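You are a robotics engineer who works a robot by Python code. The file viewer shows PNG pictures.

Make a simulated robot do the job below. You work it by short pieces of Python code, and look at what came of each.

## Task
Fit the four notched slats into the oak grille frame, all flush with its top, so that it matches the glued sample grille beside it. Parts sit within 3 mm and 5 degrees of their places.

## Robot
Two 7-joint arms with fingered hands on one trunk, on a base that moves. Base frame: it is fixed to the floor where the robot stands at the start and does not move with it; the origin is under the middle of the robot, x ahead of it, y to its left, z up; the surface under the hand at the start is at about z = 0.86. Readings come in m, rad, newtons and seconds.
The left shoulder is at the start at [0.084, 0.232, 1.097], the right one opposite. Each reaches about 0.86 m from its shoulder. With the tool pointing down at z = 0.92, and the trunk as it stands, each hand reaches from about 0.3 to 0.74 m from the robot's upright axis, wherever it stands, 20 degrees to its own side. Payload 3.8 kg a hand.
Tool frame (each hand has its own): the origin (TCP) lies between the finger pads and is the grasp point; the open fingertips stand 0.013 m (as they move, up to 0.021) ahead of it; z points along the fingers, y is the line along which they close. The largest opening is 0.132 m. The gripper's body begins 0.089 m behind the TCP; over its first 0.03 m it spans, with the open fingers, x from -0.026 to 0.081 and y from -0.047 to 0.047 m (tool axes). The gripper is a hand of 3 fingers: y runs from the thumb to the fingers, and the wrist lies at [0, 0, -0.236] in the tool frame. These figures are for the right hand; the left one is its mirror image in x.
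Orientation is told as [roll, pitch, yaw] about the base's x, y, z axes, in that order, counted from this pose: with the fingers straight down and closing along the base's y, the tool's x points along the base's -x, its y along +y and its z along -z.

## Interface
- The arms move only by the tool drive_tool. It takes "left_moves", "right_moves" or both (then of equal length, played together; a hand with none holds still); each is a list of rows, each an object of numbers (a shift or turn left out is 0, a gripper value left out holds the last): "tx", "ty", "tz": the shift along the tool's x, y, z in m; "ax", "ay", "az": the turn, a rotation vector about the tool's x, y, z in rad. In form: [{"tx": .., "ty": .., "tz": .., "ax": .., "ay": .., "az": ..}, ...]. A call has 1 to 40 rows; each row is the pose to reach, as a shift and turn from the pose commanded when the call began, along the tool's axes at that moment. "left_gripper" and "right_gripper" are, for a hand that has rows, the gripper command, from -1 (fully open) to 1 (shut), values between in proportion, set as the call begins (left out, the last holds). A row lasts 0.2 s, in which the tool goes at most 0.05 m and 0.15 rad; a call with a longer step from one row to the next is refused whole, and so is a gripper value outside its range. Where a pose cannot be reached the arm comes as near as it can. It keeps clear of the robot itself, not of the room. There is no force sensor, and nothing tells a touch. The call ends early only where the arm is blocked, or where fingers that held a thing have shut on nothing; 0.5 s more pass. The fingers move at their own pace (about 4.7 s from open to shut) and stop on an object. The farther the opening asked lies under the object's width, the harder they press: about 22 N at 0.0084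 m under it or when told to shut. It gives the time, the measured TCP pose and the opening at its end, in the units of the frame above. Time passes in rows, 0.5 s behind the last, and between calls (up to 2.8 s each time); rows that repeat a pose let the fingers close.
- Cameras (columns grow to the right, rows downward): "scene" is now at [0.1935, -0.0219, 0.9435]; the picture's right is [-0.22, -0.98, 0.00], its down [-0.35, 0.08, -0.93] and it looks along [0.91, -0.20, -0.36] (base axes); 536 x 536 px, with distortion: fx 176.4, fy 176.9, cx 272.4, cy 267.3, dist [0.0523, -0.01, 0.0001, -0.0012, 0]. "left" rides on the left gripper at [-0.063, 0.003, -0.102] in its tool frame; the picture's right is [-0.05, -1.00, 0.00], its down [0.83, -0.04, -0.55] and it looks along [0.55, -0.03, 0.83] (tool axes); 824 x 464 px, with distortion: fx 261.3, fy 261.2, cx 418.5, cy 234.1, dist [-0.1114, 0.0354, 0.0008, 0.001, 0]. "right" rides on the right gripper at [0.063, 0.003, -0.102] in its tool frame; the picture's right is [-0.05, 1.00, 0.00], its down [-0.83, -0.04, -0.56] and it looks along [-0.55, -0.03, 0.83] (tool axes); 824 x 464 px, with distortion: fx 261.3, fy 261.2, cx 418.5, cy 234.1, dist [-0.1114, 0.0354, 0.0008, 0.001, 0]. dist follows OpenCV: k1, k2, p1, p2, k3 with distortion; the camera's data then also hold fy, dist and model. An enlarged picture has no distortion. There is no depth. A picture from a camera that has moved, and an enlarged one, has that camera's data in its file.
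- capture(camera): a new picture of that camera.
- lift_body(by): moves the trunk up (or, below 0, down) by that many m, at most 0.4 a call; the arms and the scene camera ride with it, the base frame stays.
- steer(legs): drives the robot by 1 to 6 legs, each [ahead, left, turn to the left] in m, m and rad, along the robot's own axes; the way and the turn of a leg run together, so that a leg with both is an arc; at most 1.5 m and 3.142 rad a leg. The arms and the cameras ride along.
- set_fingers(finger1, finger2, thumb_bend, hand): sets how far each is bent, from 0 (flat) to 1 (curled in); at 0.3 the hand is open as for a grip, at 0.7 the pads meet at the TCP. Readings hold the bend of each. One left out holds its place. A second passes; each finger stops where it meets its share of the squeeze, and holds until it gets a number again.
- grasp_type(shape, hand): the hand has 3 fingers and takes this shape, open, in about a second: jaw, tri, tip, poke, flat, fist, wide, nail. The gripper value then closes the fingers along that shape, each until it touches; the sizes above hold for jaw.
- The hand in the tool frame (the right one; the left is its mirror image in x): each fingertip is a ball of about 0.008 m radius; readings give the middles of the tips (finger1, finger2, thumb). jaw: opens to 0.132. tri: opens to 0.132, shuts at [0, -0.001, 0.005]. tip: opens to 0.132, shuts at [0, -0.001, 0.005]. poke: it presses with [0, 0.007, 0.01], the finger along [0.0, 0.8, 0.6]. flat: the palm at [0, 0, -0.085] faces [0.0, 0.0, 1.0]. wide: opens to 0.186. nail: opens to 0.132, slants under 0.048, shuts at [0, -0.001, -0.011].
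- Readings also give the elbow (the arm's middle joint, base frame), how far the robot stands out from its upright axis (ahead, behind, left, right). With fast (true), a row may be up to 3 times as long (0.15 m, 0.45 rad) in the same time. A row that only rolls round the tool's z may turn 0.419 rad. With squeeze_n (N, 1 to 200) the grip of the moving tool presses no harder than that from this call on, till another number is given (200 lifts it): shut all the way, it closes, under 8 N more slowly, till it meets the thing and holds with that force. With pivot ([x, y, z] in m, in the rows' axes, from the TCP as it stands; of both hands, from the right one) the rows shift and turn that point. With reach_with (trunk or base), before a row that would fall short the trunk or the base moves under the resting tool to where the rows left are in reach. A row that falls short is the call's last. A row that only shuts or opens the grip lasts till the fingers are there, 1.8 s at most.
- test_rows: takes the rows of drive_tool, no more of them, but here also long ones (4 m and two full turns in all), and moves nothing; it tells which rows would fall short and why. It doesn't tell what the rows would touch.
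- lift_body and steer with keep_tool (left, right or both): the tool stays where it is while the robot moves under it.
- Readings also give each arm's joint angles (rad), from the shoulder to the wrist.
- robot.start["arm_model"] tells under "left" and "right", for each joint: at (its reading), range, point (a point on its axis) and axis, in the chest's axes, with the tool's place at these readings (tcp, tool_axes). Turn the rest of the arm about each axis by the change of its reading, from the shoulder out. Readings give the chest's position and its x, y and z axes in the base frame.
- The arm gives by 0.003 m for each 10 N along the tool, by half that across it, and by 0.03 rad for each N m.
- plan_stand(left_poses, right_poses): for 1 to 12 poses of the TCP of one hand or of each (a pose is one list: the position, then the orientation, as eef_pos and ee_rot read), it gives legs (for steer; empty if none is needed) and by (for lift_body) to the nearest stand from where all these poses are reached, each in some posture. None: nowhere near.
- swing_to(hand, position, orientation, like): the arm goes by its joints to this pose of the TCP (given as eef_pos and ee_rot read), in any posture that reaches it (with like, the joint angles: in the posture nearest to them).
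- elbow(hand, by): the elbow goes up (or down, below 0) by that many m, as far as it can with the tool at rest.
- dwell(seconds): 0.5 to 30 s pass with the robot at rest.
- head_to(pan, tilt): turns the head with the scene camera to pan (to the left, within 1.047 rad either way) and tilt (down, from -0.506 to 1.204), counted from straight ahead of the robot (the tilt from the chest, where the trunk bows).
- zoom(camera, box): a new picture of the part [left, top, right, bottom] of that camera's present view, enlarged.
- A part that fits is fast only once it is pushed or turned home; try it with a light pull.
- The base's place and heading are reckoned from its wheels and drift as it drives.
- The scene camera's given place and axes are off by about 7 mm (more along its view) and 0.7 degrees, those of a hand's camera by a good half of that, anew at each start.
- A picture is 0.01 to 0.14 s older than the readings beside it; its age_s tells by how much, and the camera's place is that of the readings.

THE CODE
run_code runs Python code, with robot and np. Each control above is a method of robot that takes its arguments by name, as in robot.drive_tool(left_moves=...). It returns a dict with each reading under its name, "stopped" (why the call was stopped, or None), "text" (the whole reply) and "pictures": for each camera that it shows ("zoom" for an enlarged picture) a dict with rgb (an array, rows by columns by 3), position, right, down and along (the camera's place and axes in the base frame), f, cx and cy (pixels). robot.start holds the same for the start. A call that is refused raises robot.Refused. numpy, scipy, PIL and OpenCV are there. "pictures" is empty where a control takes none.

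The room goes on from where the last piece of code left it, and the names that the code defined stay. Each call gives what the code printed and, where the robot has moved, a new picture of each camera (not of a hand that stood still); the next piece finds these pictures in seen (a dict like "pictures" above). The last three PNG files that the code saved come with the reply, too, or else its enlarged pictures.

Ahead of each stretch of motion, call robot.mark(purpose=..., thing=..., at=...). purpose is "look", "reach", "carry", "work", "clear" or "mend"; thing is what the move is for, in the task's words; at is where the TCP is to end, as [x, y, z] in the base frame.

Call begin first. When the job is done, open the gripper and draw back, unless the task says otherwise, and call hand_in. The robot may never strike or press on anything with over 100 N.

Request:
begin()

```text
The code runs in /workdir/runs/start0.
clock: 0.0
left_eef_pos: [0.3634, 0.0815, 1.1922]
left_ee_rot: [-0.002, 0.0, 0.002]
left_grip_width: 0.1318
left_shape: jaw
left_bend: [0.3, 0.3, 0.3]
left_fingertips: [[-0.012, 0.074, 0.0049], [0.0122, 0.0743, 0.005], [0.0, -0.075, 0.0037]]
left_joint angles: [2.573, 0.988, -1.08, 1.672, -0.866, 2.011, -0.063]
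left_elbow: [0.3248, 0.3374, 1.2831]
right_eef_pos: [0.3326, -0.163, 1.0685]
right_ee_rot: [0.002, 0.0, -0.001]
right_grip_width: 0.1319
right_shape: jaw
right_bend: [0.3, 0.3, 0.3]
right_fingertips: [[0.0117, 0.0733, 0.005], [-0.0119, 0.0742, 0.0051], [0.0002, -0.0752, 0.0034]]
right_joint angles: [2.009, 1.18, -0.648, 2.189, 2.187, -2.011, 0.098]
right_elbow: [0.3339, -0.4275, 1.1644]
trunk travel left (down, up): [-0.379, 0.103]
robot x, y, heading: [-0.0003, -0.0024, -0.001]
stands out: [0.451, 0.28, 0.41, 0.502]
chest position: [0.0395, 0.0008, 1.078]
chest axes: [[0.8962, 0.0, -0.4437], [0.0, 1.0, 0.0], [0.4437, 0.0, 0.8962]]
head pan, tilt: [-0.22, 0.372]
at 0 s; pictures: scene, right, left
```

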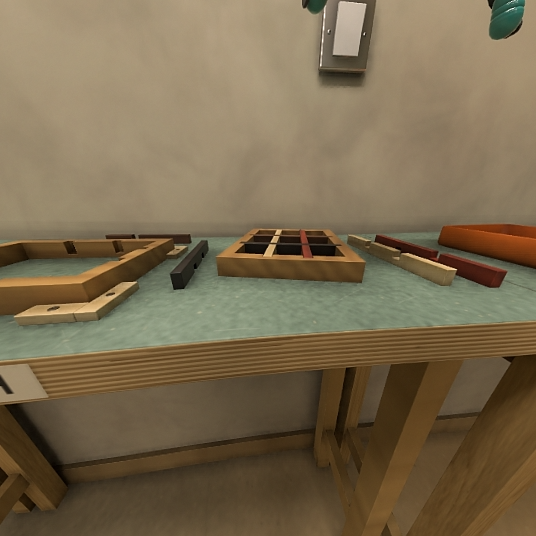

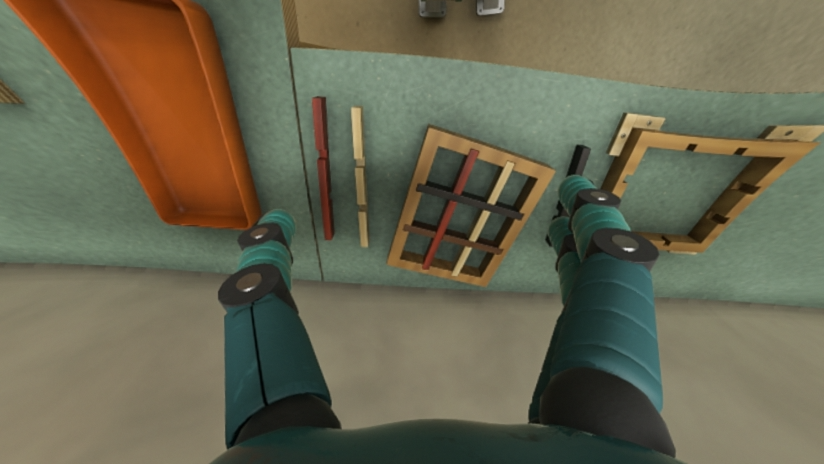

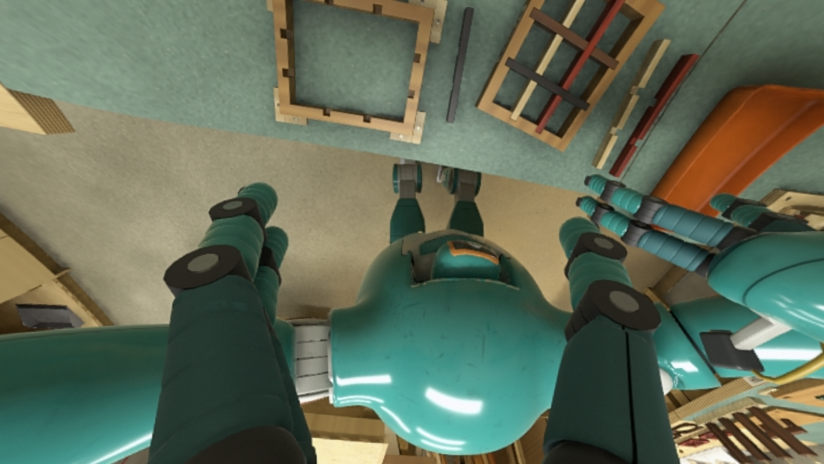

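```python
import cv2, json
from PIL import Image
S=robot.start
print({k:(v if k not in('pictures','text') else '..') for k,v in S.items()})
for c,p in S['pictures'].items():
    print(c,{k:(v if k!='rgb' else v.shape) for k,v in p.items()})
z1=robot.zoom(camera='right',box=[370,100,580,310])
z2=robot.zoom(camera='right',box=[270,80,420,260])
z3=robot.zoom(camera='left',box=[255,0,495,160])
print({k:(v if k!='rgb' else v.shape) for k,v in z1['pictures']['zoom'].items()})
```

```text
{'stopped': None, 'text': '..', 'clock': 0.0, 'left_eef_pos': [0.3634, 0.0815, 1.1922], 'left_ee_rot': [-0.002, 0.0, 0.002], 'left_grip_width': 0.1318, 'left_shape': 'jaw', 'left_bend': [0.3, 0.3, 0.3], 'left_fingertips': [[-0.012, 0.074, 0.0049], [0.0122, 0.0743, 0.005], [0.0, -0.075, 0.0037]], 'left_joint angles': [2.573, 0.988, -1.08, 1.672, -0.866, 2.011, -0.063], 'left_elbow': [0.3248, 0.3374, 1.2831], 'right_eef_pos': [0.3326, -0.163, 1.0685], 'right_ee_rot': [0.002, 0.0, -0.001], 'right_grip_width': 0.1319, 'right_shape': 'jaw', 'right_bend': [0.3, 0.3, 0.3], 'right_fingertips': [[0.0117, 0.0733, 0.005], [-0.0119, 0.0742, 0.0051], [0.0002, -0.0752, 0.0034]], 'right_joint angles': [2.009, 1.18, -0.648, 2.189, 2.187, -2.011, 0.098], 'right_elbow': [0.3339, -0.4275, 1.1644], 'trunk travel left (down, up)': [-0.379, 0.103], 'robot x, y, heading': [-0.0003, -0.0024, -0.001], 'stands out': [0.451, 0.28, 0.41, 0.502], 'chest position': [0.0395, 0.0008, 1.078], 'chest axes': [[0.8962, 0.0, -0.4437], [0.0, 1.0, 0.0], [0.4437, 0.0, 0.8962]], 'head pan, tilt': [-0.22, 0.372], 'pictures': '..', 'arm_model': {'left': {'at': [2.57227, 0.98733, -1.08001, 1.67133, -0.86638, 2.00992, -0.0637], 'range': [[-1.15192, 2.96706], [-0.40143, 2.56563], [-2.56563, 2.56563], [0.03491, 2.51327], [-2.86234, 2.86234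], [-2.00713, 2.00713], [-3.00197, 3.00197]], 'point': [[0.02, 0.1739, 0.0], [0.031, 0.2318, 0.0359], [0.0713, 0.2718, 0.1142], [0.1625, 0.3396, 0.3114], [0.1615, 0.2632, 0.3755], [0.1338, 0.0806, 0.4581], [0.1582, 0.0805, 0.4088]], 'axis': [[0.0, -0.9553, -0.2955], [-0.8423, -0.1593, 0.5149], [-0.4166, -0.4138, -0.8095], [0.9041, -0.282, -0.3212], [0.1367, 0.9027, -0.4079], [0.8941, 0.0649, 0.4432], [-0.4442, 0.0011, 0.8959]], 'slides': [False, False, False, False, False, False, False], 'tcp': [0.2388, 0.0803, 0.2463], 'tool_axes': [[-0.8959, -0.0014, -0.4442], [-0.0007, 1.0, -0.0016], [0.4442, -0.0011, -0.8959]]}, 'right': {'at': [2.00975, 1.17897, -0.64699, 2.18899, 2.18602, -2.0101, 0.09861], 'range': [[-1.15192, 2.96706], [-0.40143, 2.56563], [-2.56563, 2.56563], [0.03491, 2.51327], [-2.86234, 2.86234], [-2.00713, 2.00713], [-3.00197, 3.00197]], 'point': [[0.02, -0.1739, 0.0], [0.0385, -0.2343, 0.0278], [0.0943, -0.2977, 0.0748], [0.227, -0.4268, 0.2072], [0.2168, -0.3459, 0.2646], [0.1624, -0.1636, 0.3337], [0.1869, -0.1636, 0.2844]], 'axis': [[0.0, -0.9553, 0.2955], [0.4249, -0.2675, -0.8648], [0.5775, -0.6556, 0.4865], [-0.8124, -0.4022, 0.4222], [-0.2686, 0.9008, 0.3413], [0.8916, 0.0983, 0.4421], [0.4442, -0.0002, -0.8959]], 'slides': [False, False, False, False, False, False, False], 'tcp': [0.2674, -0.1636, 0.1219], 'tool_axes': [[-0.8959, 0.0, -0.4442], [0.0001, 1.0, -0.0001], [0.4442, -0.0002, -0.8959]]}}}
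scene {'position': array([ 0.1935, -0.0219,  0.9435]), 'right': array([-0.2179, -0.976 ,  0.    ]), 'down': array([-0.3539,  0.079 , -0.932 ]), 'along': array([ 0.9096, -0.2031, -0.3626]), 'f': 176.4, 'cx': 272.4, 'cy': 267.3, 'fy': 176.9, 'dist': array([ 0.0523, -0.01  ,  0.0001, -0.0012,  0.    ]), 'model': 'radial', 'age_s': 0.024, 'rgb': (536, 536, 3)}
right {'position': array([ 0.2698, -0.1609,  1.1721]), 'right': array([0.0508, 0.9987, 0.0013]), 'down': array([ 0.8308, -0.0429,  0.555 ]), 'along': array([ 0.5543, -0.0271, -0.8319]), 'f': 261.3, 'cx': 418.5, 'cy': 234.1, 'fy': 261.2, 'dist': array([-0.1114,  0.0354,  0.0008,  0.001 ,  0.    ]), 'model': 'radial', 'age_s': 0.023, 'rgb': (464, 824, 3)}
left {'position': array([0.4267, 0.0836, 1.2959]), 'right': array([ 5.280e-02, -9.986e-01,  8.000e-04]), 'down': array([-0.8314, -0.0434,  0.5541]), 'along': array([-0.5532, -0.0299, -0.8325]), 'f': 261.3, 'cx': 418.5, 'cy': 234.1, 'fy': 261.2, 'dist': array([-0.1114,  0.0354,  0.0008,  0.001 ,  0.    ]), 'model': 'radial', 'age_s': 0.015, 'rgb': (464, 824, 3)}
{'position': array([ 0.2698, -0.1609,  1.1721]), 'right': array([0.0508, 0.9987, 0.0013]), 'down': array([ 0.8308, -0.0429,  0.555 ]), 'along': array([ 0.5543, -0.0271, -0.8319]), 'f': 539.8, 'cx': 286.2, 'cy': 295.7, 'age_s': 0.023, 'rgb': (460, 824, 3)}
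at 0 s; pictures: 002_zoom.png, 003_zoom.png, 004_zoom.png
```

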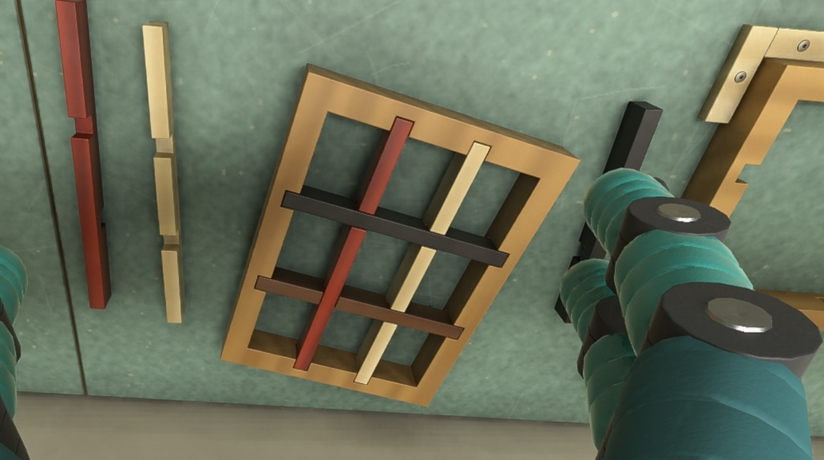

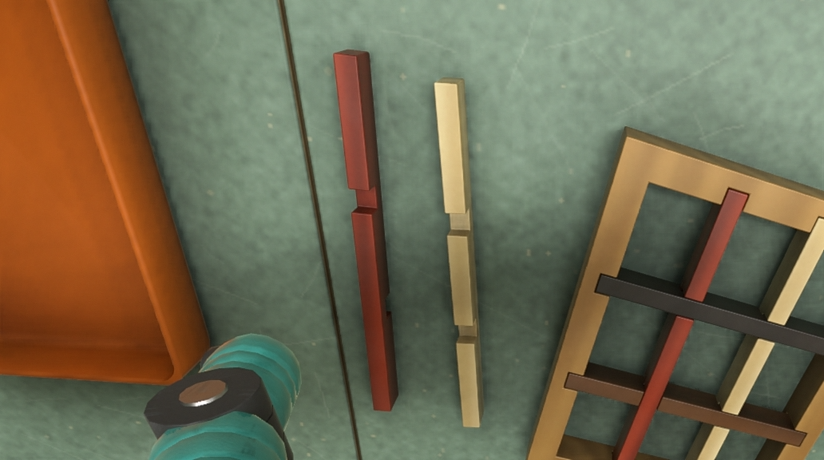

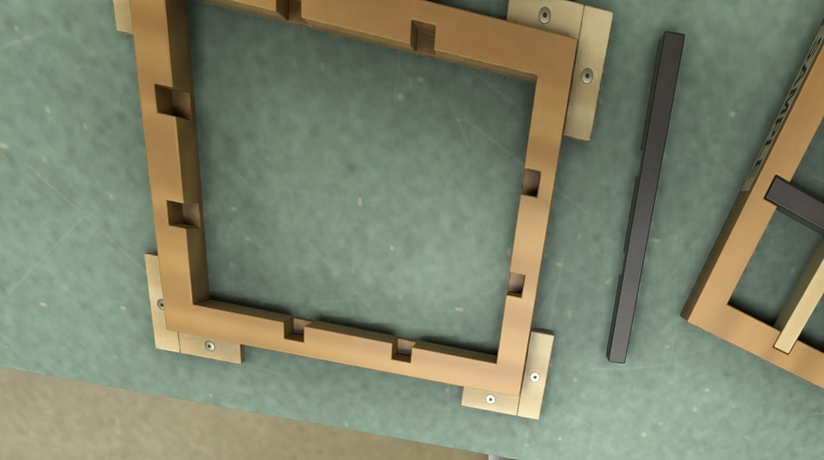

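```python
z4=robot.zoom(camera='scene',box=[80,205,220,300])
z5=robot.zoom(camera='scene',box=[335,205,515,310])
z6=robot.zoom(camera='scene',box=[0,200,190,340])
for z in (z4,z5,z6): print({k:(v if k!='rgb' else v.shape) for k,v in z['pictures']['zoom'].items()})
```

```text
{'position': array([ 0.1935, -0.0219,  0.9435]), 'right': array([-0.2179, -0.976 ,  0.    ]), 'down': array([-0.3539,  0.079 , -0.932 ]), 'along': array([ 0.9096, -0.2031, -0.3626]), 'f': 718.1, 'cx': 746.6, 'cy': 327.1, 'age_s': 0.024, 'rgb': (536, 536, 3)}
{'position': array([ 0.1935, -0.0219,  0.9435]), 'right': array([-0.2179, -0.976 ,  0.    ]), 'down': array([-0.3539,  0.079 , -0.932 ]), 'along': array([ 0.9096, -0.2031, -0.3626]), 'f': 563.0, 'cx': -197.8, 'cy': 298.5, 'age_s': 0.024, 'rgb': (536, 536, 3)}
{'position': array([ 0.1935, -0.0219,  0.9435]), 'right': array([-0.2179, -0.976 ,  0.    ]), 'down': array([-0.3539,  0.079 , -0.932 ]), 'along': array([ 0.9096, -0.2031, -0.3626]), 'f': 544.5, 'cx': 785.2, 'cy': 259.9, 'age_s': 0.024, 'rgb': (536, 536, 3)}
at 0 s; pictures: 005_zoom.png, 006_zoom.png, 007_zoom.png
```

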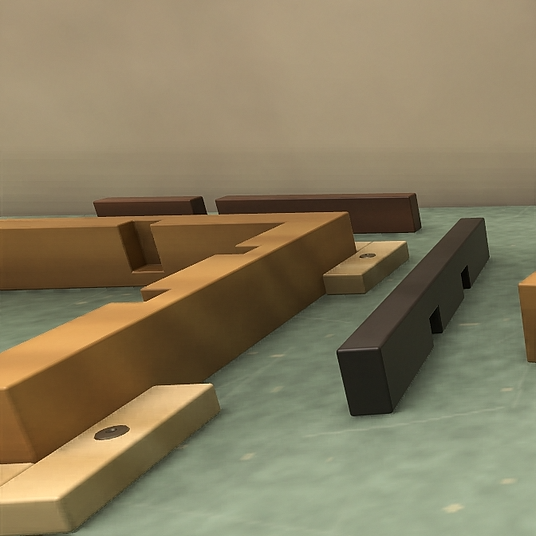

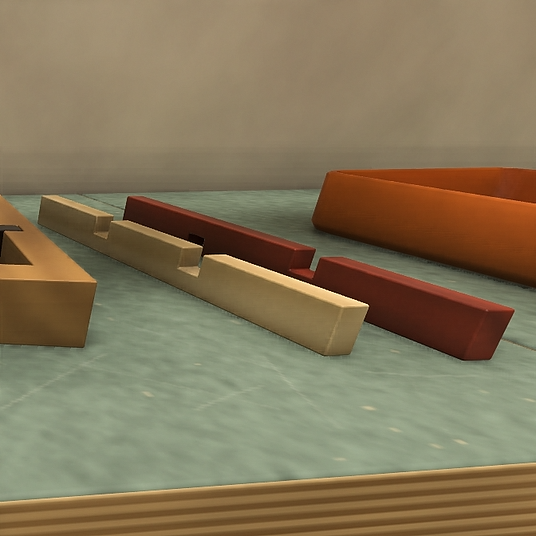

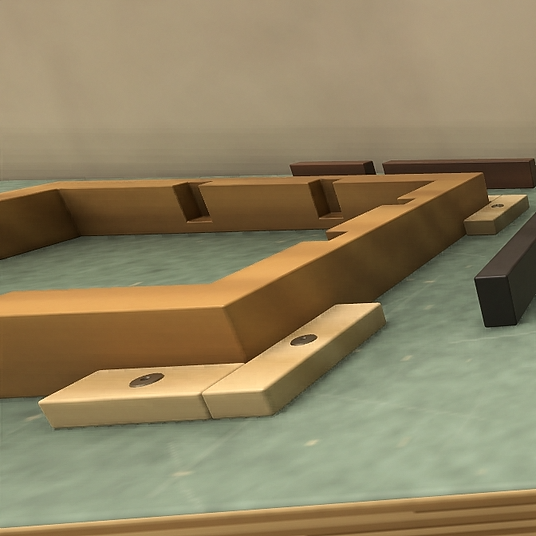

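```python
from scipy.spatial.transform import Rotation as Rot
def ray(p,u,v):
    if 'dist' in p:
        K=np.array([[p['f'],0,p['cx']],[0,p['fy'],p['cy']],[0,0,1]])
        x,y=cv2.undistortPointsIter(np.array([[[u,v]]],float),K,np.array(p['dist']),None,None,(3,100,1e-9))[0,0]
    else:
        x=(u-p['cx'])/p['f'];y=(v-p['cy'])/p['f']
    d=x*p['right']+y*p['down']+p['along']
    return d/np.linalg.norm(d)
def onz(p,u,v,z):
    d=ray(p,u,v);t=(z-p['position'][2])/d[2];return p['position']+t*d
def proj(p,P):
    P=np.asarray(P,float);Q=P-p['position']
    z=Q@p['along'];x=Q@p['right']/z;y=Q@p['down']/z
    if 'dist' in p:
        k1,k2,p1,p2,k3=p['dist'];r2=x*x+y*y;g=1+k1*r2+k2*r2*r2+k3*r2**3
        xd=x*g+2*p1*x*y+p2*(r2+2*x*x);yd=y*g+p1*(r2+2*y*y)+2*p2*x*y
        return np.stack([xd*p['f']+p['cx'],yd*p['fy']+p['cy']],-1)
    return np.stack([x*p['f']+p['cx'],y*p['f']+p['cy']],-1)
def tri(obs):
    A=np.zeros((3,3));b=np.zeros(3)
    for p,u,v in obs:
        d=ray(p,u,v);M=np.eye(3)-np.outer(d,d);A+=M;b+=M@p['position']
    X=np.linalg.solve(A,b)
    res=[np.linalg.norm(np.cross(ray(p,u,v),X-p['position'])) for p,u,v in obs]
    return X,np.round(res,4)
def ortho(p,z,x0,x1,y0,y1,res=0.0005,grid=0.05):
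    xs=np.arange(x1,x0,-res);ys=np.arange(y1,y0,-res)
    X,Y=np.meshgrid(xs,ys,indexing='ij')
    P=np.stack([X,Y,np.full_like(X,z)],-1)
    uv=proj(p,P).astype(np.float32)
    im=cv2.remap(np.ascontiguousarray(p['rgb']),uv[...,0],uv[...,1],cv2.INTER_CUBIC)
    im[((P-p['position'])@p['along'])<0.01]=0
    if grid:
        for gx in np.arange(np.ceil(x0/grid)*grid,x1,grid):
            r=int(round((x1-gx)/res));cv2.line(im,(0,r),(12,r),(255,255,0),1);cv2.putText(im,'%.2f'%gx,(14,r+4),0,0.4,(255,255,0),1)
        for gy in np.arange(np.ceil(y0/grid)*grid,y1,grid):
            c=int(round((y1-gy)/res));cv2.line(im,(c,0),(c,12),(255,255,0),1);cv2.putText(im,'%.2f'%gy,(c-15,24),0,0.4,(255,255,0),1)
    return im
def save(im,n): Image.fromarray(im).save(n)
def Z(cam,box): return robot.zoom(camera=cam,box=box)['pictures']['zoom']
P0=S['pictures']
ZR_sample=z1['pictures']['zoom'];ZR_sl=z2['pictures']['zoom'];ZL_fr=z3['pictures']['zoom']
ZS_a=z4['pictures']['zoom'];ZS_b=z5['pictures']['zoom'];ZS_c=z6['pictures']['zoom']
ZR_fr=Z('right',[590,100,824,270])
ZL_sample=Z('left',[460,0,720,180])
save(ZR_fr['rgb'],'a.png');save(ZL_sample['rgb'],'b.png')
save(np.vstack([ortho(P0['right'],0.88,0.25,0.65,-0.35,0.3,0.0007),ortho(P0['left'],0.88,0.25,0.65,-0.35,0.3,0.0007)]),'c.png')
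```

```text
at 0 s; pictures: a.png, b.png, c.png
```

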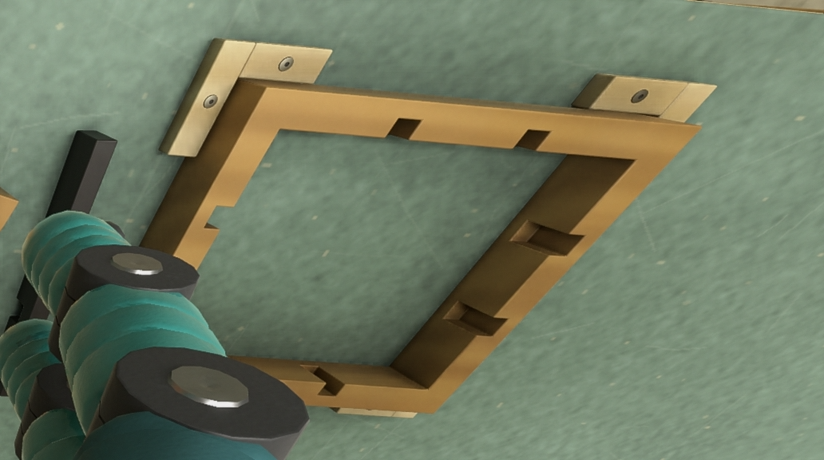

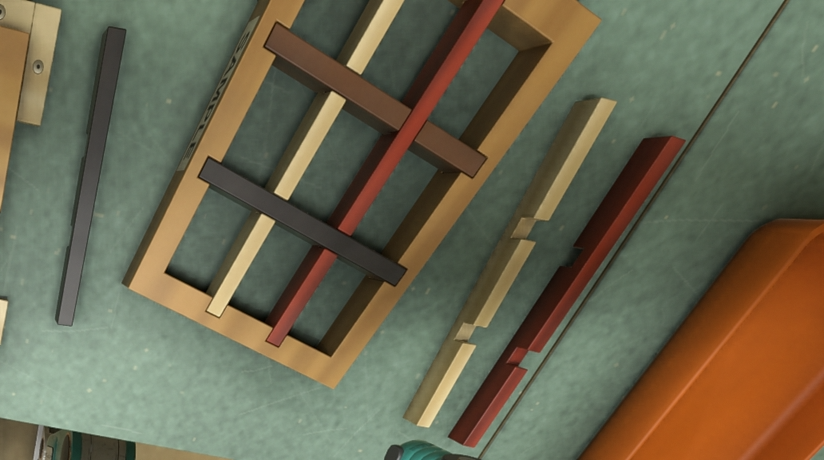

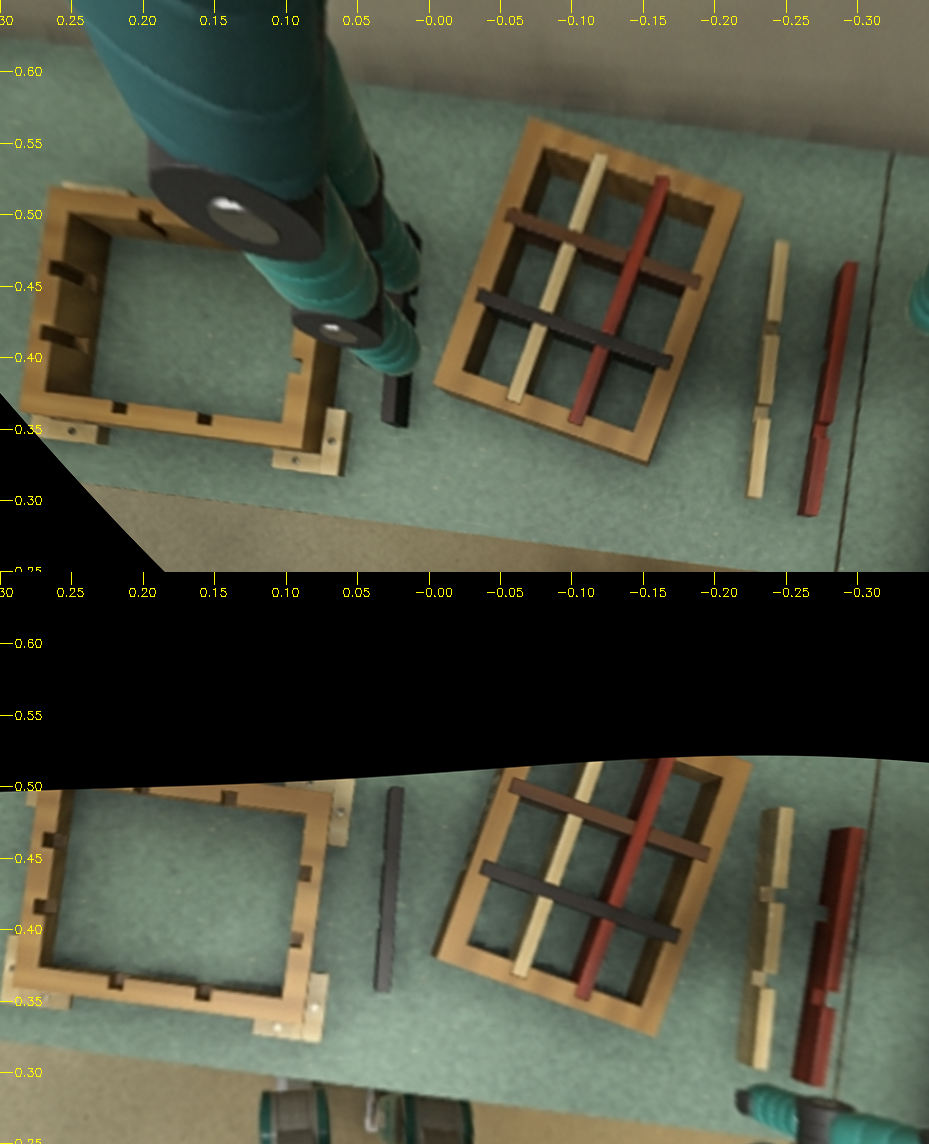

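```python
import time
def mosaic(cam,box,mag=4):
    # many zooms merged into one big pinhole picture
    W,H=(536,536) if cam=='scene' else (824,464)
    bw,bh=W/mag,H/mag
    l,t,r,b=box
    nx=max(1,int(np.ceil((r-l)/(bw*0.95))));ny=max(1,int(np.ceil((b-t)/(bh*0.95))))
    zs=[]
    for y in (np.linspace(t,b-bh,ny) if ny>1 else [min(max((t+b-bh)/2,0),H-bh)]):
        for x in (np.linspace(l,r-bw,nx) if nx>1 else [min(max((l+r-bw)/2,0),W-bw)]):
            zs.append(Z(cam,[int(x),int(y),int(x+bw),int(y+bh)]))
    f=(176.4 if cam=='scene' else 261.3)*mag
    ext=np.array([[(-z['cx'])/z['f'],(-z['cy'])/z['f'],(z['rgb'].shape[1]-1-z['cx'])/z['f'],(z['rgb'].shape[0]-1-z['cy'])/z['f']] for z in zs])
    x0,y0=ext[:,:2].min(0);x1,y1=ext[:,2:].max(0)
    w,h=int((x1-x0)*f)+1,int((y1-y0)*f)+1
    acc=np.zeros((h,w,3),np.float32);wt=np.zeros((h,w),np.float32)
    cx,cy=-x0*f,-y0*f
    for z in zs:
        s=f/z['f'];M=np.array([[s,0,cx-s*z['cx']],[0,s,cy-s*z['cy']]])
        hh,ww=z['rgb'].shape[:2]
        wy=np.minimum(np.arange(hh),np.arange(hh)[::-1]).clip(0,40);wx=np.minimum(np.arange(ww),np.arange(ww)[::-1]).clip(0,40)
        m=np.outer((wy-2).clip(0),(wx-2).clip(0)).astype(np.float32)
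        m=cv2.warpAffine(m,M,(w,h))
        acc+=cv2.warpAffine(z['rgb'].astype(np.float32),M,(w,h),flags=cv2.INTER_CUBIC,borderMode=cv2.BORDER_REPLICATE)*m[...,None];wt+=m
    im=(acc/np.maximum(wt,1e-6)[...,None]).clip(0,255).astype(np.uint8)
    p={k:zs[0][k] for k in('position','right','down','along')};p.update(f=f,cx=cx,cy=cy,rgb=im,cam=cam)
    return p
t=time.time()
MR0=mosaic('right',[290,80,824,310],4);print(time.time()-t,MR0['rgb'].shape)
ML0=mosaic('left',[255,0,720,190],5);print(time.time()-t,ML0['rgb'].shape)
MS0=mosaic('scene',[0,215,520,335],4);print(time.time()-t,MS0['rgb'].shape)
save(MR0['rgb'],'MR0.png');save(ML0['rgb'],'ML0.png');save(MS0['rgb'],'MS0.png')
```

```text
6.2807910442352295 (1005, 2290, 3)
12.555909156799316 (1067, 2601, 3)
14.95586085319519 (531, 1986, 3)
at 0 s; pictures: MS0.png
```

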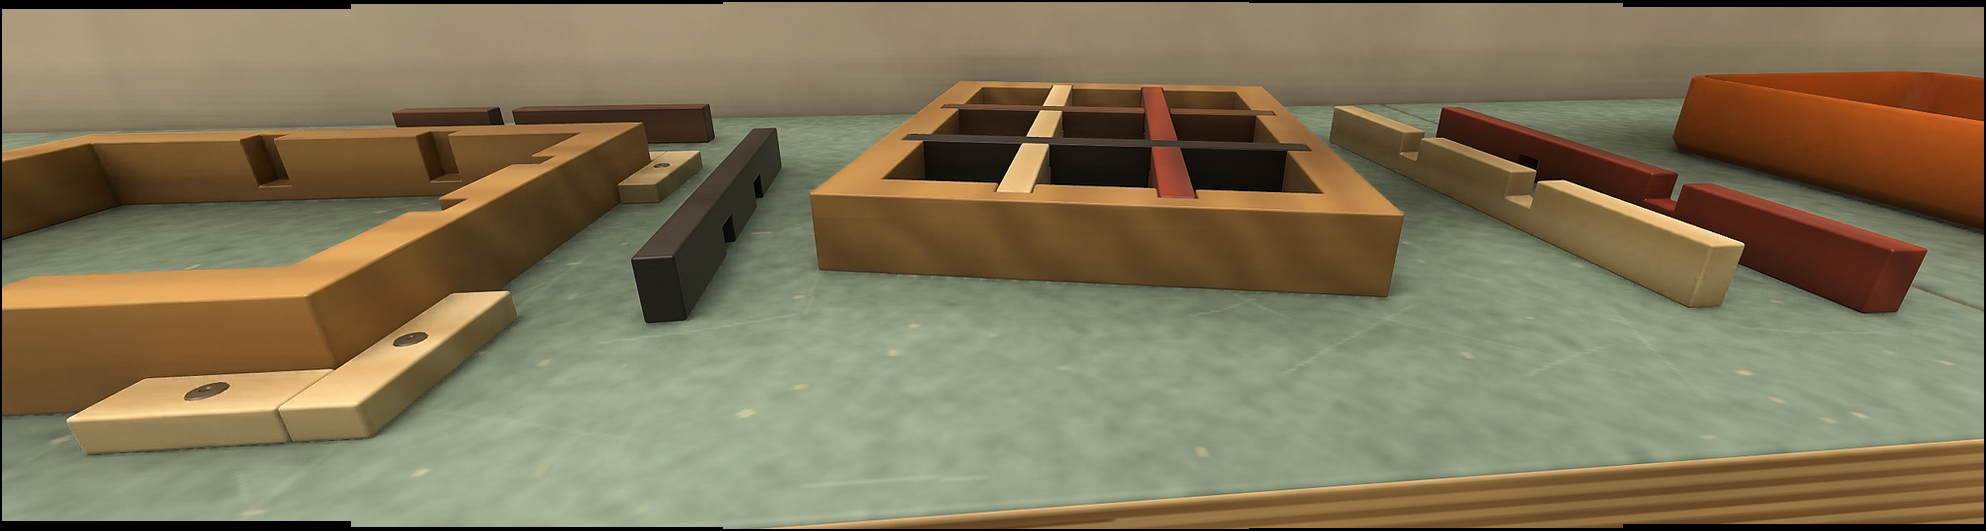

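View /workdir/runs/start0/MR0.png

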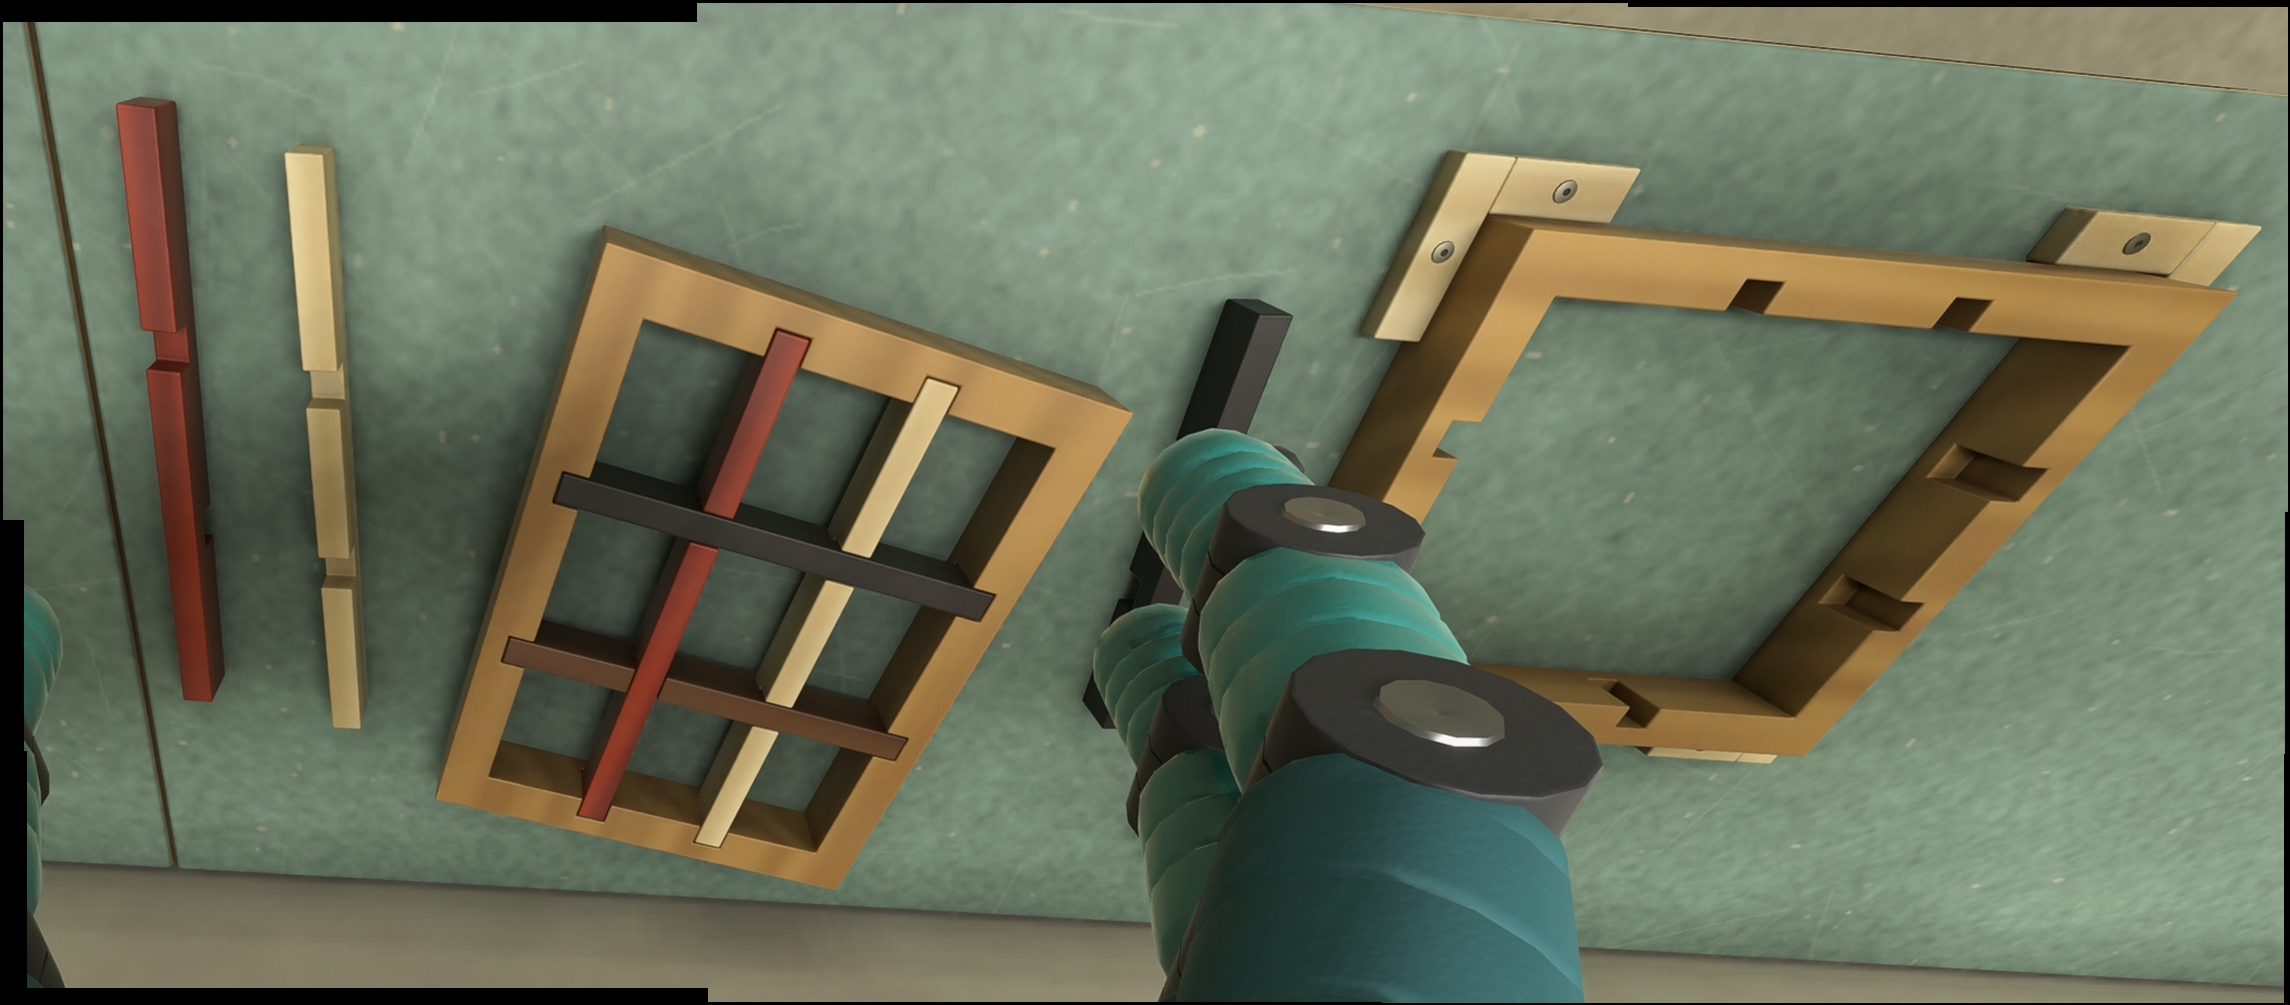

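View /workdir/runs/start0/ML0.png

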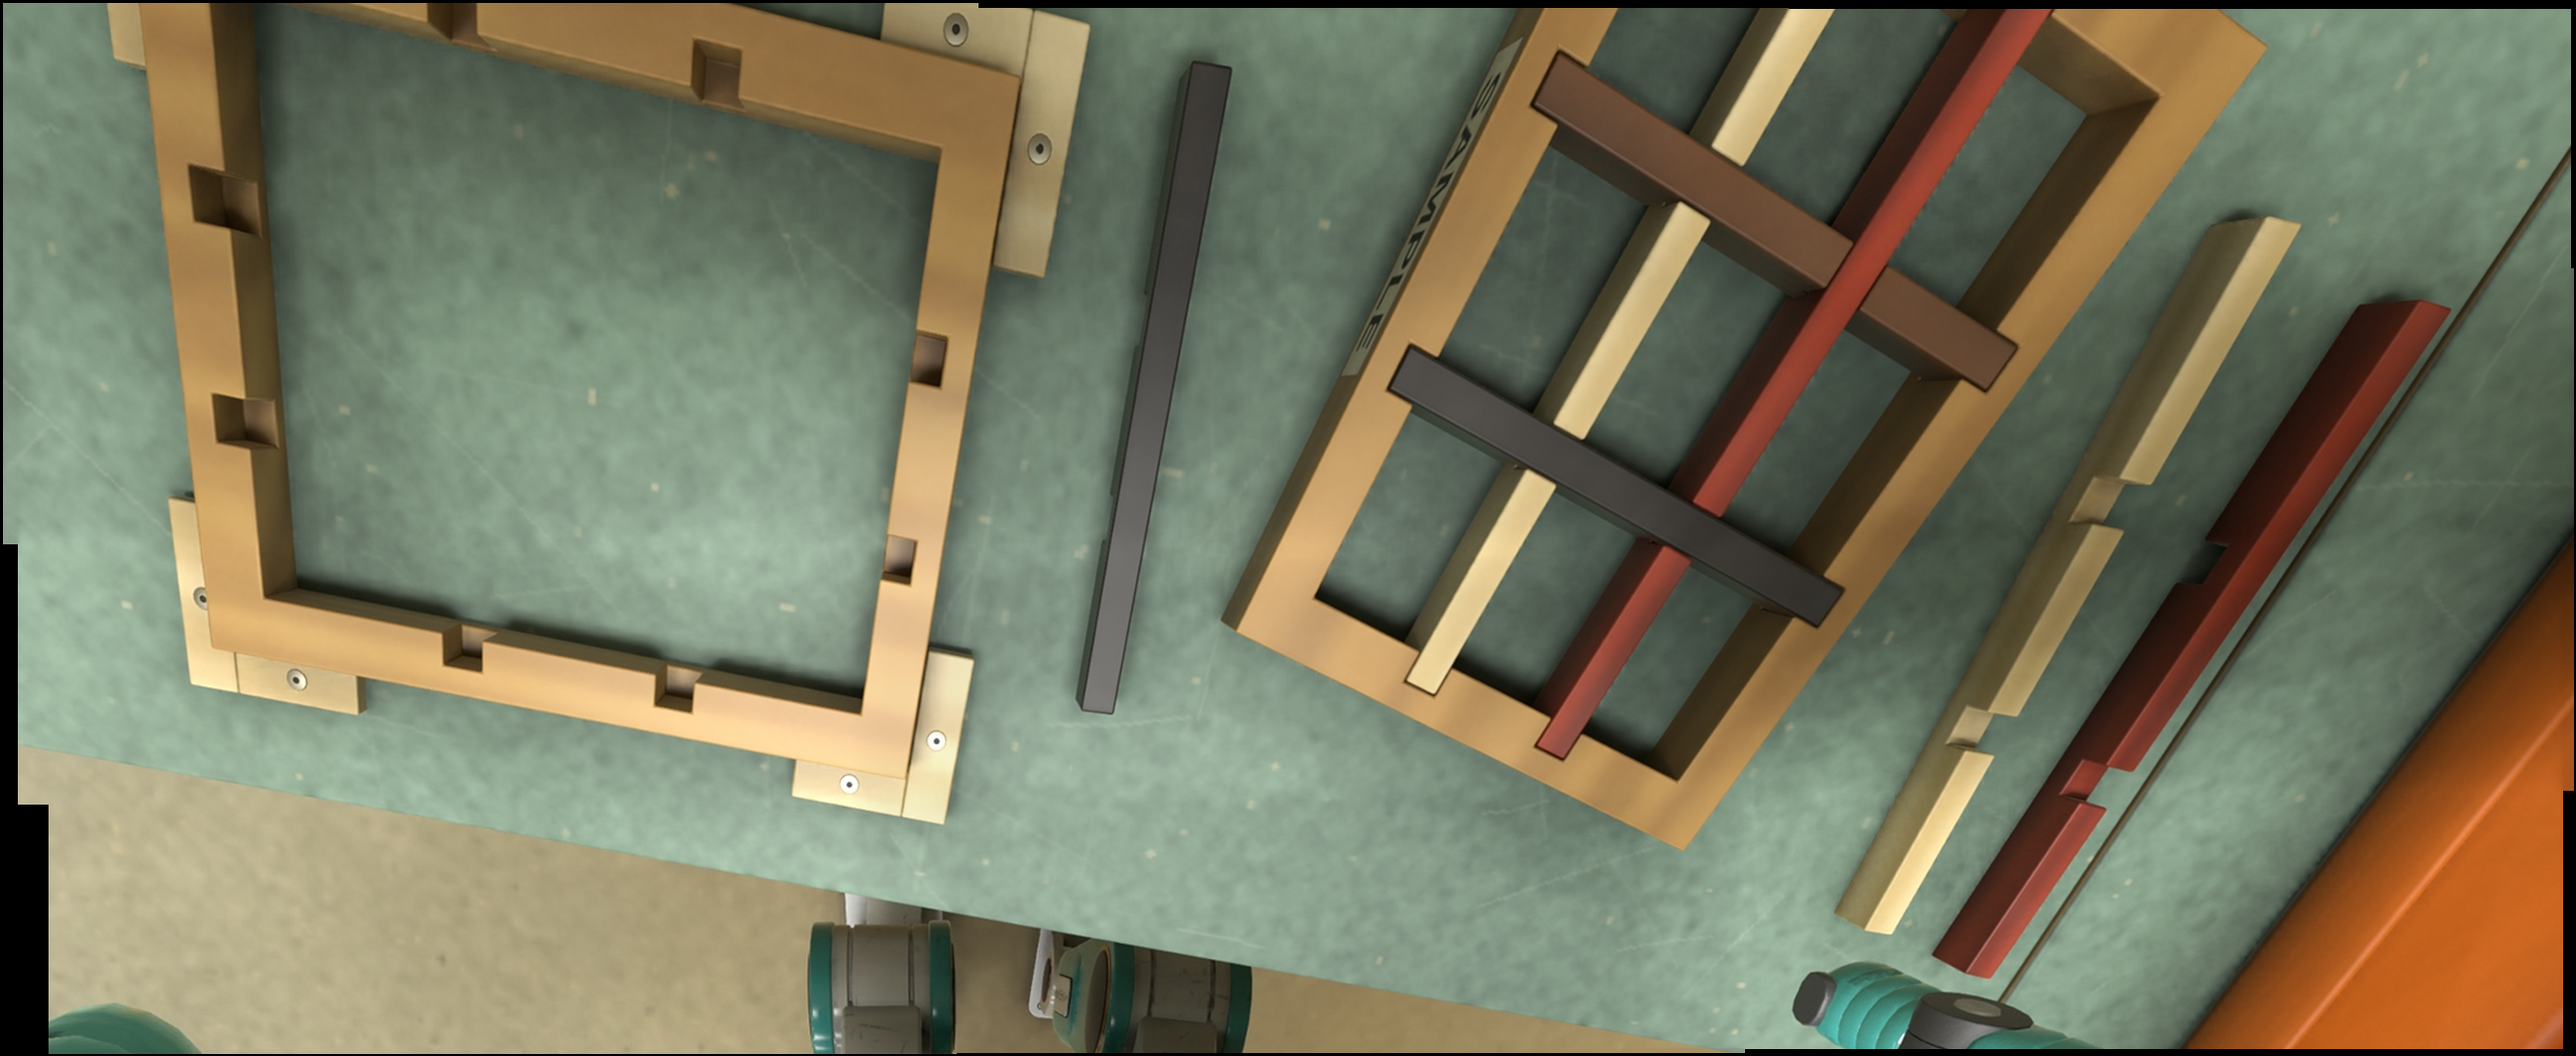

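```python
from scipy.optimize import least_squares
PR={}   # name -> [value, prior mean, prior sigma]
def par(n,v,s): PR[n]=[v,v,s]
for n,v in dict(z0=0.86,A=0.102,B=0.08,a=0.084,b=0.062,H=0.022,d=0.009,w=0.01,p1=0.03,p2=-0.03,q1=0.023,q2=-0.023,t=0.009,h=0.018,L1=0.09,L2=0.07,n=0.011).items(): par(n,v,0.02)
for o,(x,y,yaw) in dict(frame=(0.43,0.18,-0.12),sample=(0.445,-0.11,-0.37-np.pi/2),cream=(0.39,-0.24,-0.1),red=(0.38,-0.28,-0.16),black=(0.43,0.03,-0.06),brown=(0.56,0.15,1.5)).items():
    par(o+'x',x,0.1);par(o+'y',y,0.1);par(o+'r',yaw,0.5)
for c,(sp,sr) in dict(scene=(0.006,0.010),left=(0.003,0.005),right=(0.003,0.005)).items():
    for i in range(3): par(f'{c}t{i}',0,sp*(1.5 if i==2 else 1));par(f'{c}w{i}',0,sr)
VIEWS={}
def addview(name,p,sp=0.0003,sr=0.001):
    VIEWS[name]=p
    for i in range(3): par(f'{name}t{i}',0,sp);par(f'{name}w{i}',0,sr)
addview('R0',MR0);addview('L0',ML0);addview('S0',MS0)
def vals(): return {k:v[0] for k,v in PR.items()}
def cview(name,V=None):
    V=V or vals();p=VIEWS[name] if isinstance(name,str) else name;c=p['cam']
    R=np.stack([p['right'],p['down'],p['along']],1);U,_,Wt=np.linalg.svd(R);R=U@Wt
    g=lambda k:(V.get(f'{name}{k}',0) if isinstance(name,str) else 0)
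    t=np.array([V[f'{c}t{i}']+g(f't{i}') for i in range(3)]);w=np.array([V[f'{c}w{i}']+g(f'w{i}') for i in range(3)])
    R2=R@Rot.from_rotvec(w).as_matrix()
    q=dict(p);q.update(position=p['position']+R@t,right=R2[:,0],down=R2[:,1],along=R2[:,2]);return q
def Rz(a): c,s=np.cos(a),np.sin(a);return np.array([[c,-s,0],[s,c,0],[0,0,1]])
def opose(o,V):
    R=Rz(V[o+'r']);T=np.array([V[o+'x'],V[o+'y'],V['z0']])
    if o+'z' in V:
        R=R@Rot.from_euler('xy',[V[o+'roll'],V[o+'pitch']]).as_matrix();T[2]=V[o+'z']
    return R,T
CL=[]
def click(view,o,lst,s=1.0):
    for e,u,v in lst: CL.append((view,o,compile(e,'e','eval'),u*s,v*s,e))
click('R0','frame',[('-B,-A,H',1535,229),('-B,A,H',2236,293),('B,A,H',1805,756),('-b,-a,H',1555,296),('-b,a,H',2131,346),('b,a,H',1795,716),('b,a,0',1733,680),
 ('-b-d,p2-w/2,H',1749,279),('-b-d,p2+w/2,H',1785,282),('-b,p2-w/2,H',1727,311),('-b-d,p1-w/2,H',1958,297),('-b-d,p1+w/2,H',1994,300),('-b,p1-w/2,H',1932,328),
 ('q2-w/2,a+d,H',2049,469),('q2+w/2,a+d,H',2019,502),('q1-w/2,a+d,H',1923,603),('q1+w/2,a+d,H',1898,631),('q2-w/2,-a-d,H',1452,420),('q2+w/2,-a-d,H',1432,456)])
click('R0','sample',[('B,-A,H',607,242),('-B,-A,H',1133,412),('-B,A,H',836,890),('B,A,H',436,798),('b,-a,H',643,319),('-b,-a,H',1056,448),('-b,a,H',817,851),('b,a,H',488,776)])
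click('R0','cream',[('-L1,-t/2,h',285,152),('-L1,t/2,h',323,153),('L1,t/2,h',360,728),('L1,-t/2,h',333,727)])
click('R0','red',[('-L1,-t/2,h',116,103),('-L1,t/2,h',155,106),('L1,t/2,h',211,702),('L1,-t/2,h',184,700)])
click('R0','black',[('-L2,-t/2,h',1258,315),('-L2,t/2,h',1293,316),('-L2,-t/2,0',1227,299)])
s=2601/2576
click('L0','frame',[('B,-A,H',1018,77),('-B,-A,H',905,779),('-B,A,H',212,647),('b,-a,H',942,148),('-b,-a,H',861,714),('-b,a,H',264,598),('-b,a,0',297,588),
 ('q1+w/2,a+d,H',188,164),('q1-w/2,a+d,H',194,220),('q2+w/2,a+d,H',212,394),('q2-w/2,a+d,H',217,441),('q1+w/2,-a-d,H',947,337),('q1-w/2,-a-d,H',940,389),('q2+w/2,-a-d,H',917,541),('q2-w/2,-a-d,H',910,586),
 ('b+d,p2+w/2,H',694,39),('b+d,p2-w/2,H',742,49),('-b-d,p1+w/2,H',444,664),('-b-d,p1-w/2,H',482,672),('-b-d,p2+w/2,H',655,706),('-b-d,p2-w/2,H',693,713)],s)
click('L0','sample',[('-B,-A,H',1237,630),('B,-A,H',1685,851),('B,A,H',2267,46),('-b,-a,H',1314,598),('b,-a,H',1678,781),('b,a,H',2160,96)],s)
click('L0','black',[('L2,t/2,h',1192,61),('L2,-t/2,h',1232,67),('-L2,-t/2,h',1113,715),('-L2,t/2,h',1082,711)],s)
click('L0','cream',[('L1,t/2,h',2268,216),('L1,-t/2,h',2301,224),('-L1,-t/2,h',1890,936),('-L1,t/2,h',1866,930),('-L1,t/2,0',1835,912)],s)
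click('L0','red',[('L1,t/2,h',2420,299),('L1,-t/2,h',2452,310),('-L1,-t/2,h',1990,979),('-L1,t/2,h',1966,972),('-L1,t/2,0',1932,955)],s)
click('S0','sample',[('-B,-A,H',811,194),('B,-A,H',1403,215),('-B,-A,0',819,269),('B,-A,0',1388,296),('-B,A,H',960,81),('B,A,H',1262,86)])
click('S0','frame',[('-B,-A,H',305,295),('B,-A,H',642,123),('b,a,H',92,144),('b,a,0',118,204),('-b,-a,H',290,267)])
click('S0','black',[('-L2,t/2,h',631,258),('-L2,-t/2,h',674,257),('-L2,t/2,0',645,322),('-L2,-t/2,0',686,320),('L2,t/2,h',753,128),('L2,-t/2,h',777,128)])
click('S0','cream',[('-L1,t/2,h',1710,247),('-L1,-t/2,h',1745,242),('-L1,t/2,0',1689,307),('-L1,-t/2,0',1722,304),('L1,t/2,h',1334,107)])
click('S0','red',[('-L1,t/2,h',1893,253),('-L1,-t/2,h',1927,250),('-L1,t/2,0',1863,312),('-L1,-t/2,0',1897,311),('L1,t/2,h',1443,108)])
click('S0','brown',[('-L2,t/2,h',709,104),('-L2,t/2,0',713,141),('L2,t/2,h',393,113)])
def clickres(V):
    cv={v:cview(v,V) for v in set(c[0] for c in CL)};r=[]
    for view,o,e,u,v,_ in CL:
        R,T=opose(o,V);r.append(proj(cv[view],R@np.array(eval(e,{},V),float)+T)-[u,v])
    return np.array(r)
def solve(resf,names,loss='linear'):
    V=vals();sg=np.array([PR[n][2] for n in names]);mu=np.array([PR[n][1] for n in names])
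    def f(x):
        V.update(zip(names,x));return np.concatenate([resf(V).ravel(),(x-mu)/sg])
    r=least_squares(f,[V[n] for n in names],x_scale=np.minimum(sg,0.003),loss=loss)
    for n,x in zip(names,r.x): PR[n][0]=x
    sd=np.sqrt(np.diag(np.linalg.inv(r.jac.T@r.jac)))
    return dict(zip(names,sd))
sd=solve(lambda V:clickres(V)/1.2,list(PR))
r=clickres(vals());print('rms',np.sqrt((r**2).mean()))
for c,e in zip(CL,r):
    if np.abs(e).max()>2.5: print(c[0],c[1],c[5],e.round(1))
print('; '.join(f'{n} {PR[n][0]*1000:.2f}±{sd[n]*1000:.2f}' for n in PR if n[:2] not in('R0','L0','S0')))
```

```text
rms 0.7576996916340436
S0 frame b,a,0 [ 2.6 -0.3]
z0 864.76±4.26; A 98.68±1.19; B 78.86±0.95; a 83.20±1.00; b 63.35±0.77; H 22.80±0.32; d 8.46±0.14; w 10.59±0.17; p1 29.83±0.40; p2 -29.71±0.39; q1 22.79±0.30; q2 -22.83±0.30; t 9.47±0.16; h 16.90±0.25; L1 90.82±1.09; L2 71.04±0.86; n 11.00±20.00; framex 426.76±2.77; framey 174.86±3.29; framer -129.39±3.34; samplex 446.54±2.81; sampley -112.08±2.24; sampler -1914.68±3.41; creamx 393.49±2.57; creamy -238.70±3.15; creamr -104.25±3.59; redx 380.04±2.56; redy -283.23±3.58; redr -157.46±3.61; blackx 427.06±2.69; blacky 26.39±2.19; blackr -67.44±3.66; brownx 569.94±4.30; browny 124.56±2.99; brownr 1456.28±12.09; scenet0 2.83±2.11; scenew0 -0.80±1.56; scenet1 -0.85±3.75; scenew1 9.66±3.28; scenet2 -10.85±2.42; scenew2 4.12±1.61; leftt0 -1.87±2.47; leftw0 1.91±1.81; leftt1 -2.25±2.38; leftw1 4.82±2.15; leftt2 5.59±3.25; leftw2 3.59±2.87; rightt0 -1.35±2.51; rightw0 -0.18±1.59; rightt1 2.12±2.32; rightw1 1.81±2.10; rightt2 -3.78±2.54; rightw2 -1.03±2.85
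at 0 s; pictures: none, as the robot has not moved
```

```python
R0m=np.diag([-1.,1,-1])
def RR(rpy): return Rot.from_euler('xyz',rpy).as_matrix()@R0m
def rpy(R): return Rot.from_matrix(R@R0m).as_euler('xyz')
CMD={h:(np.array(S[h+'_eef_pos']),RR([0,0,0])) for h in('left','right')}
def mkrows(h,poses):
    p0,R0=CMD[h];rows=[]
    for p,R in poses:
        t=R0.T@(np.array(p)-p0);a=Rot.from_matrix(R0.T@R).as_rotvec()
        rows.append(dict(zip(('tx','ty','tz','ax','ay','az'),map(float,np.r_[t,a]))))
    return rows
sc=dict(P0['scene']);sc['cam']='scene';sc=cview(sc)
print('wall foot',[onz(sc,u,v,0).round(3) for u,v in[(80,481),(200,468),(310,453)]])
cr=cview('R0');print('table back edge',[onz(cr,u,v,0.865).round(3) for u,v in[(200,868),(1100,920),(1600,948),(2250,985)]])
print('table front edge',[onz(cview('L0'),u*s,v*s,0.865).round(3) for u,v in[(30,748),(840,890),(1600,1020)]])
poses=[([0.393,-0.239,0.93],RR([0,0,-0.104])),([0.393,-0.239,0.88],RR([0,0,-0.104])),([0.393,-0.2,0.94],RR([0,0,0])),([0.404,0.178,0.93],RR([0,0,1.441])),([0.404,0.178,0.886],RR([0,0,1.441])),([0.57,0.125,0.93],RR([0,0,1.456])),([0.57,0.125,0.88],RR([0,0,1.456])),([0.43,0.205,0.93],RR([0,0,-0.129])),([0.43,0.205,0.886],RR([0,0,-0.129])),([0.38,-0.283,0.93],RR([0,0,-0.157])),([0.45,0.172,0.93],RR([0,0,1.441])),([0.45,0.172,0.886],RR([0,0,1.441]))]
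print(robot.test_rows(right_moves=mkrows('right',poses))['text'])
print(robot.plan_stand(right_poses=[list(p)+list(map(float,rpy(R))) for p,R in poses])['text'])
a=Z('left',[560,160,824,310]);save(a['rgb'],'a.png')
```

```text
wall foot [array([0.679, 0.562, 0.   ]), array([0.61 , 0.155, 0.   ]), array([ 0.551, -0.262, -0.   ])]
table back edge [array([ 0.564, -0.324,  0.865]), array([0.613, 0.05 , 0.865]), array([0.642, 0.272, 0.865]), array([0.682, 0.576, 0.865])]
table front edge [array([0.326, 0.357, 0.865]), array([0.295, 0.107, 0.865]), array([ 0.263, -0.159,  0.865])]
right hand would fall short: row 4, 5, 6 (row 4: the arm would meet the other arm; short by 0.206 m and 0.785 rad; another posture of the arm reaches the last pose; with reach_with the robot looks for a place from which the rows are in reach)
right fingertips at the last pose, as now bent (base frame): [[0.376, 0.169, 0.882], [0.379, 0.193, 0.882], [0.526, 0.162, 0.883]]
legs: [[0.0, 0.075, 0.0], [0.0, 0.0, 0.262]]
by: 0.0
at 0 s; pictures: scene, a.png
```

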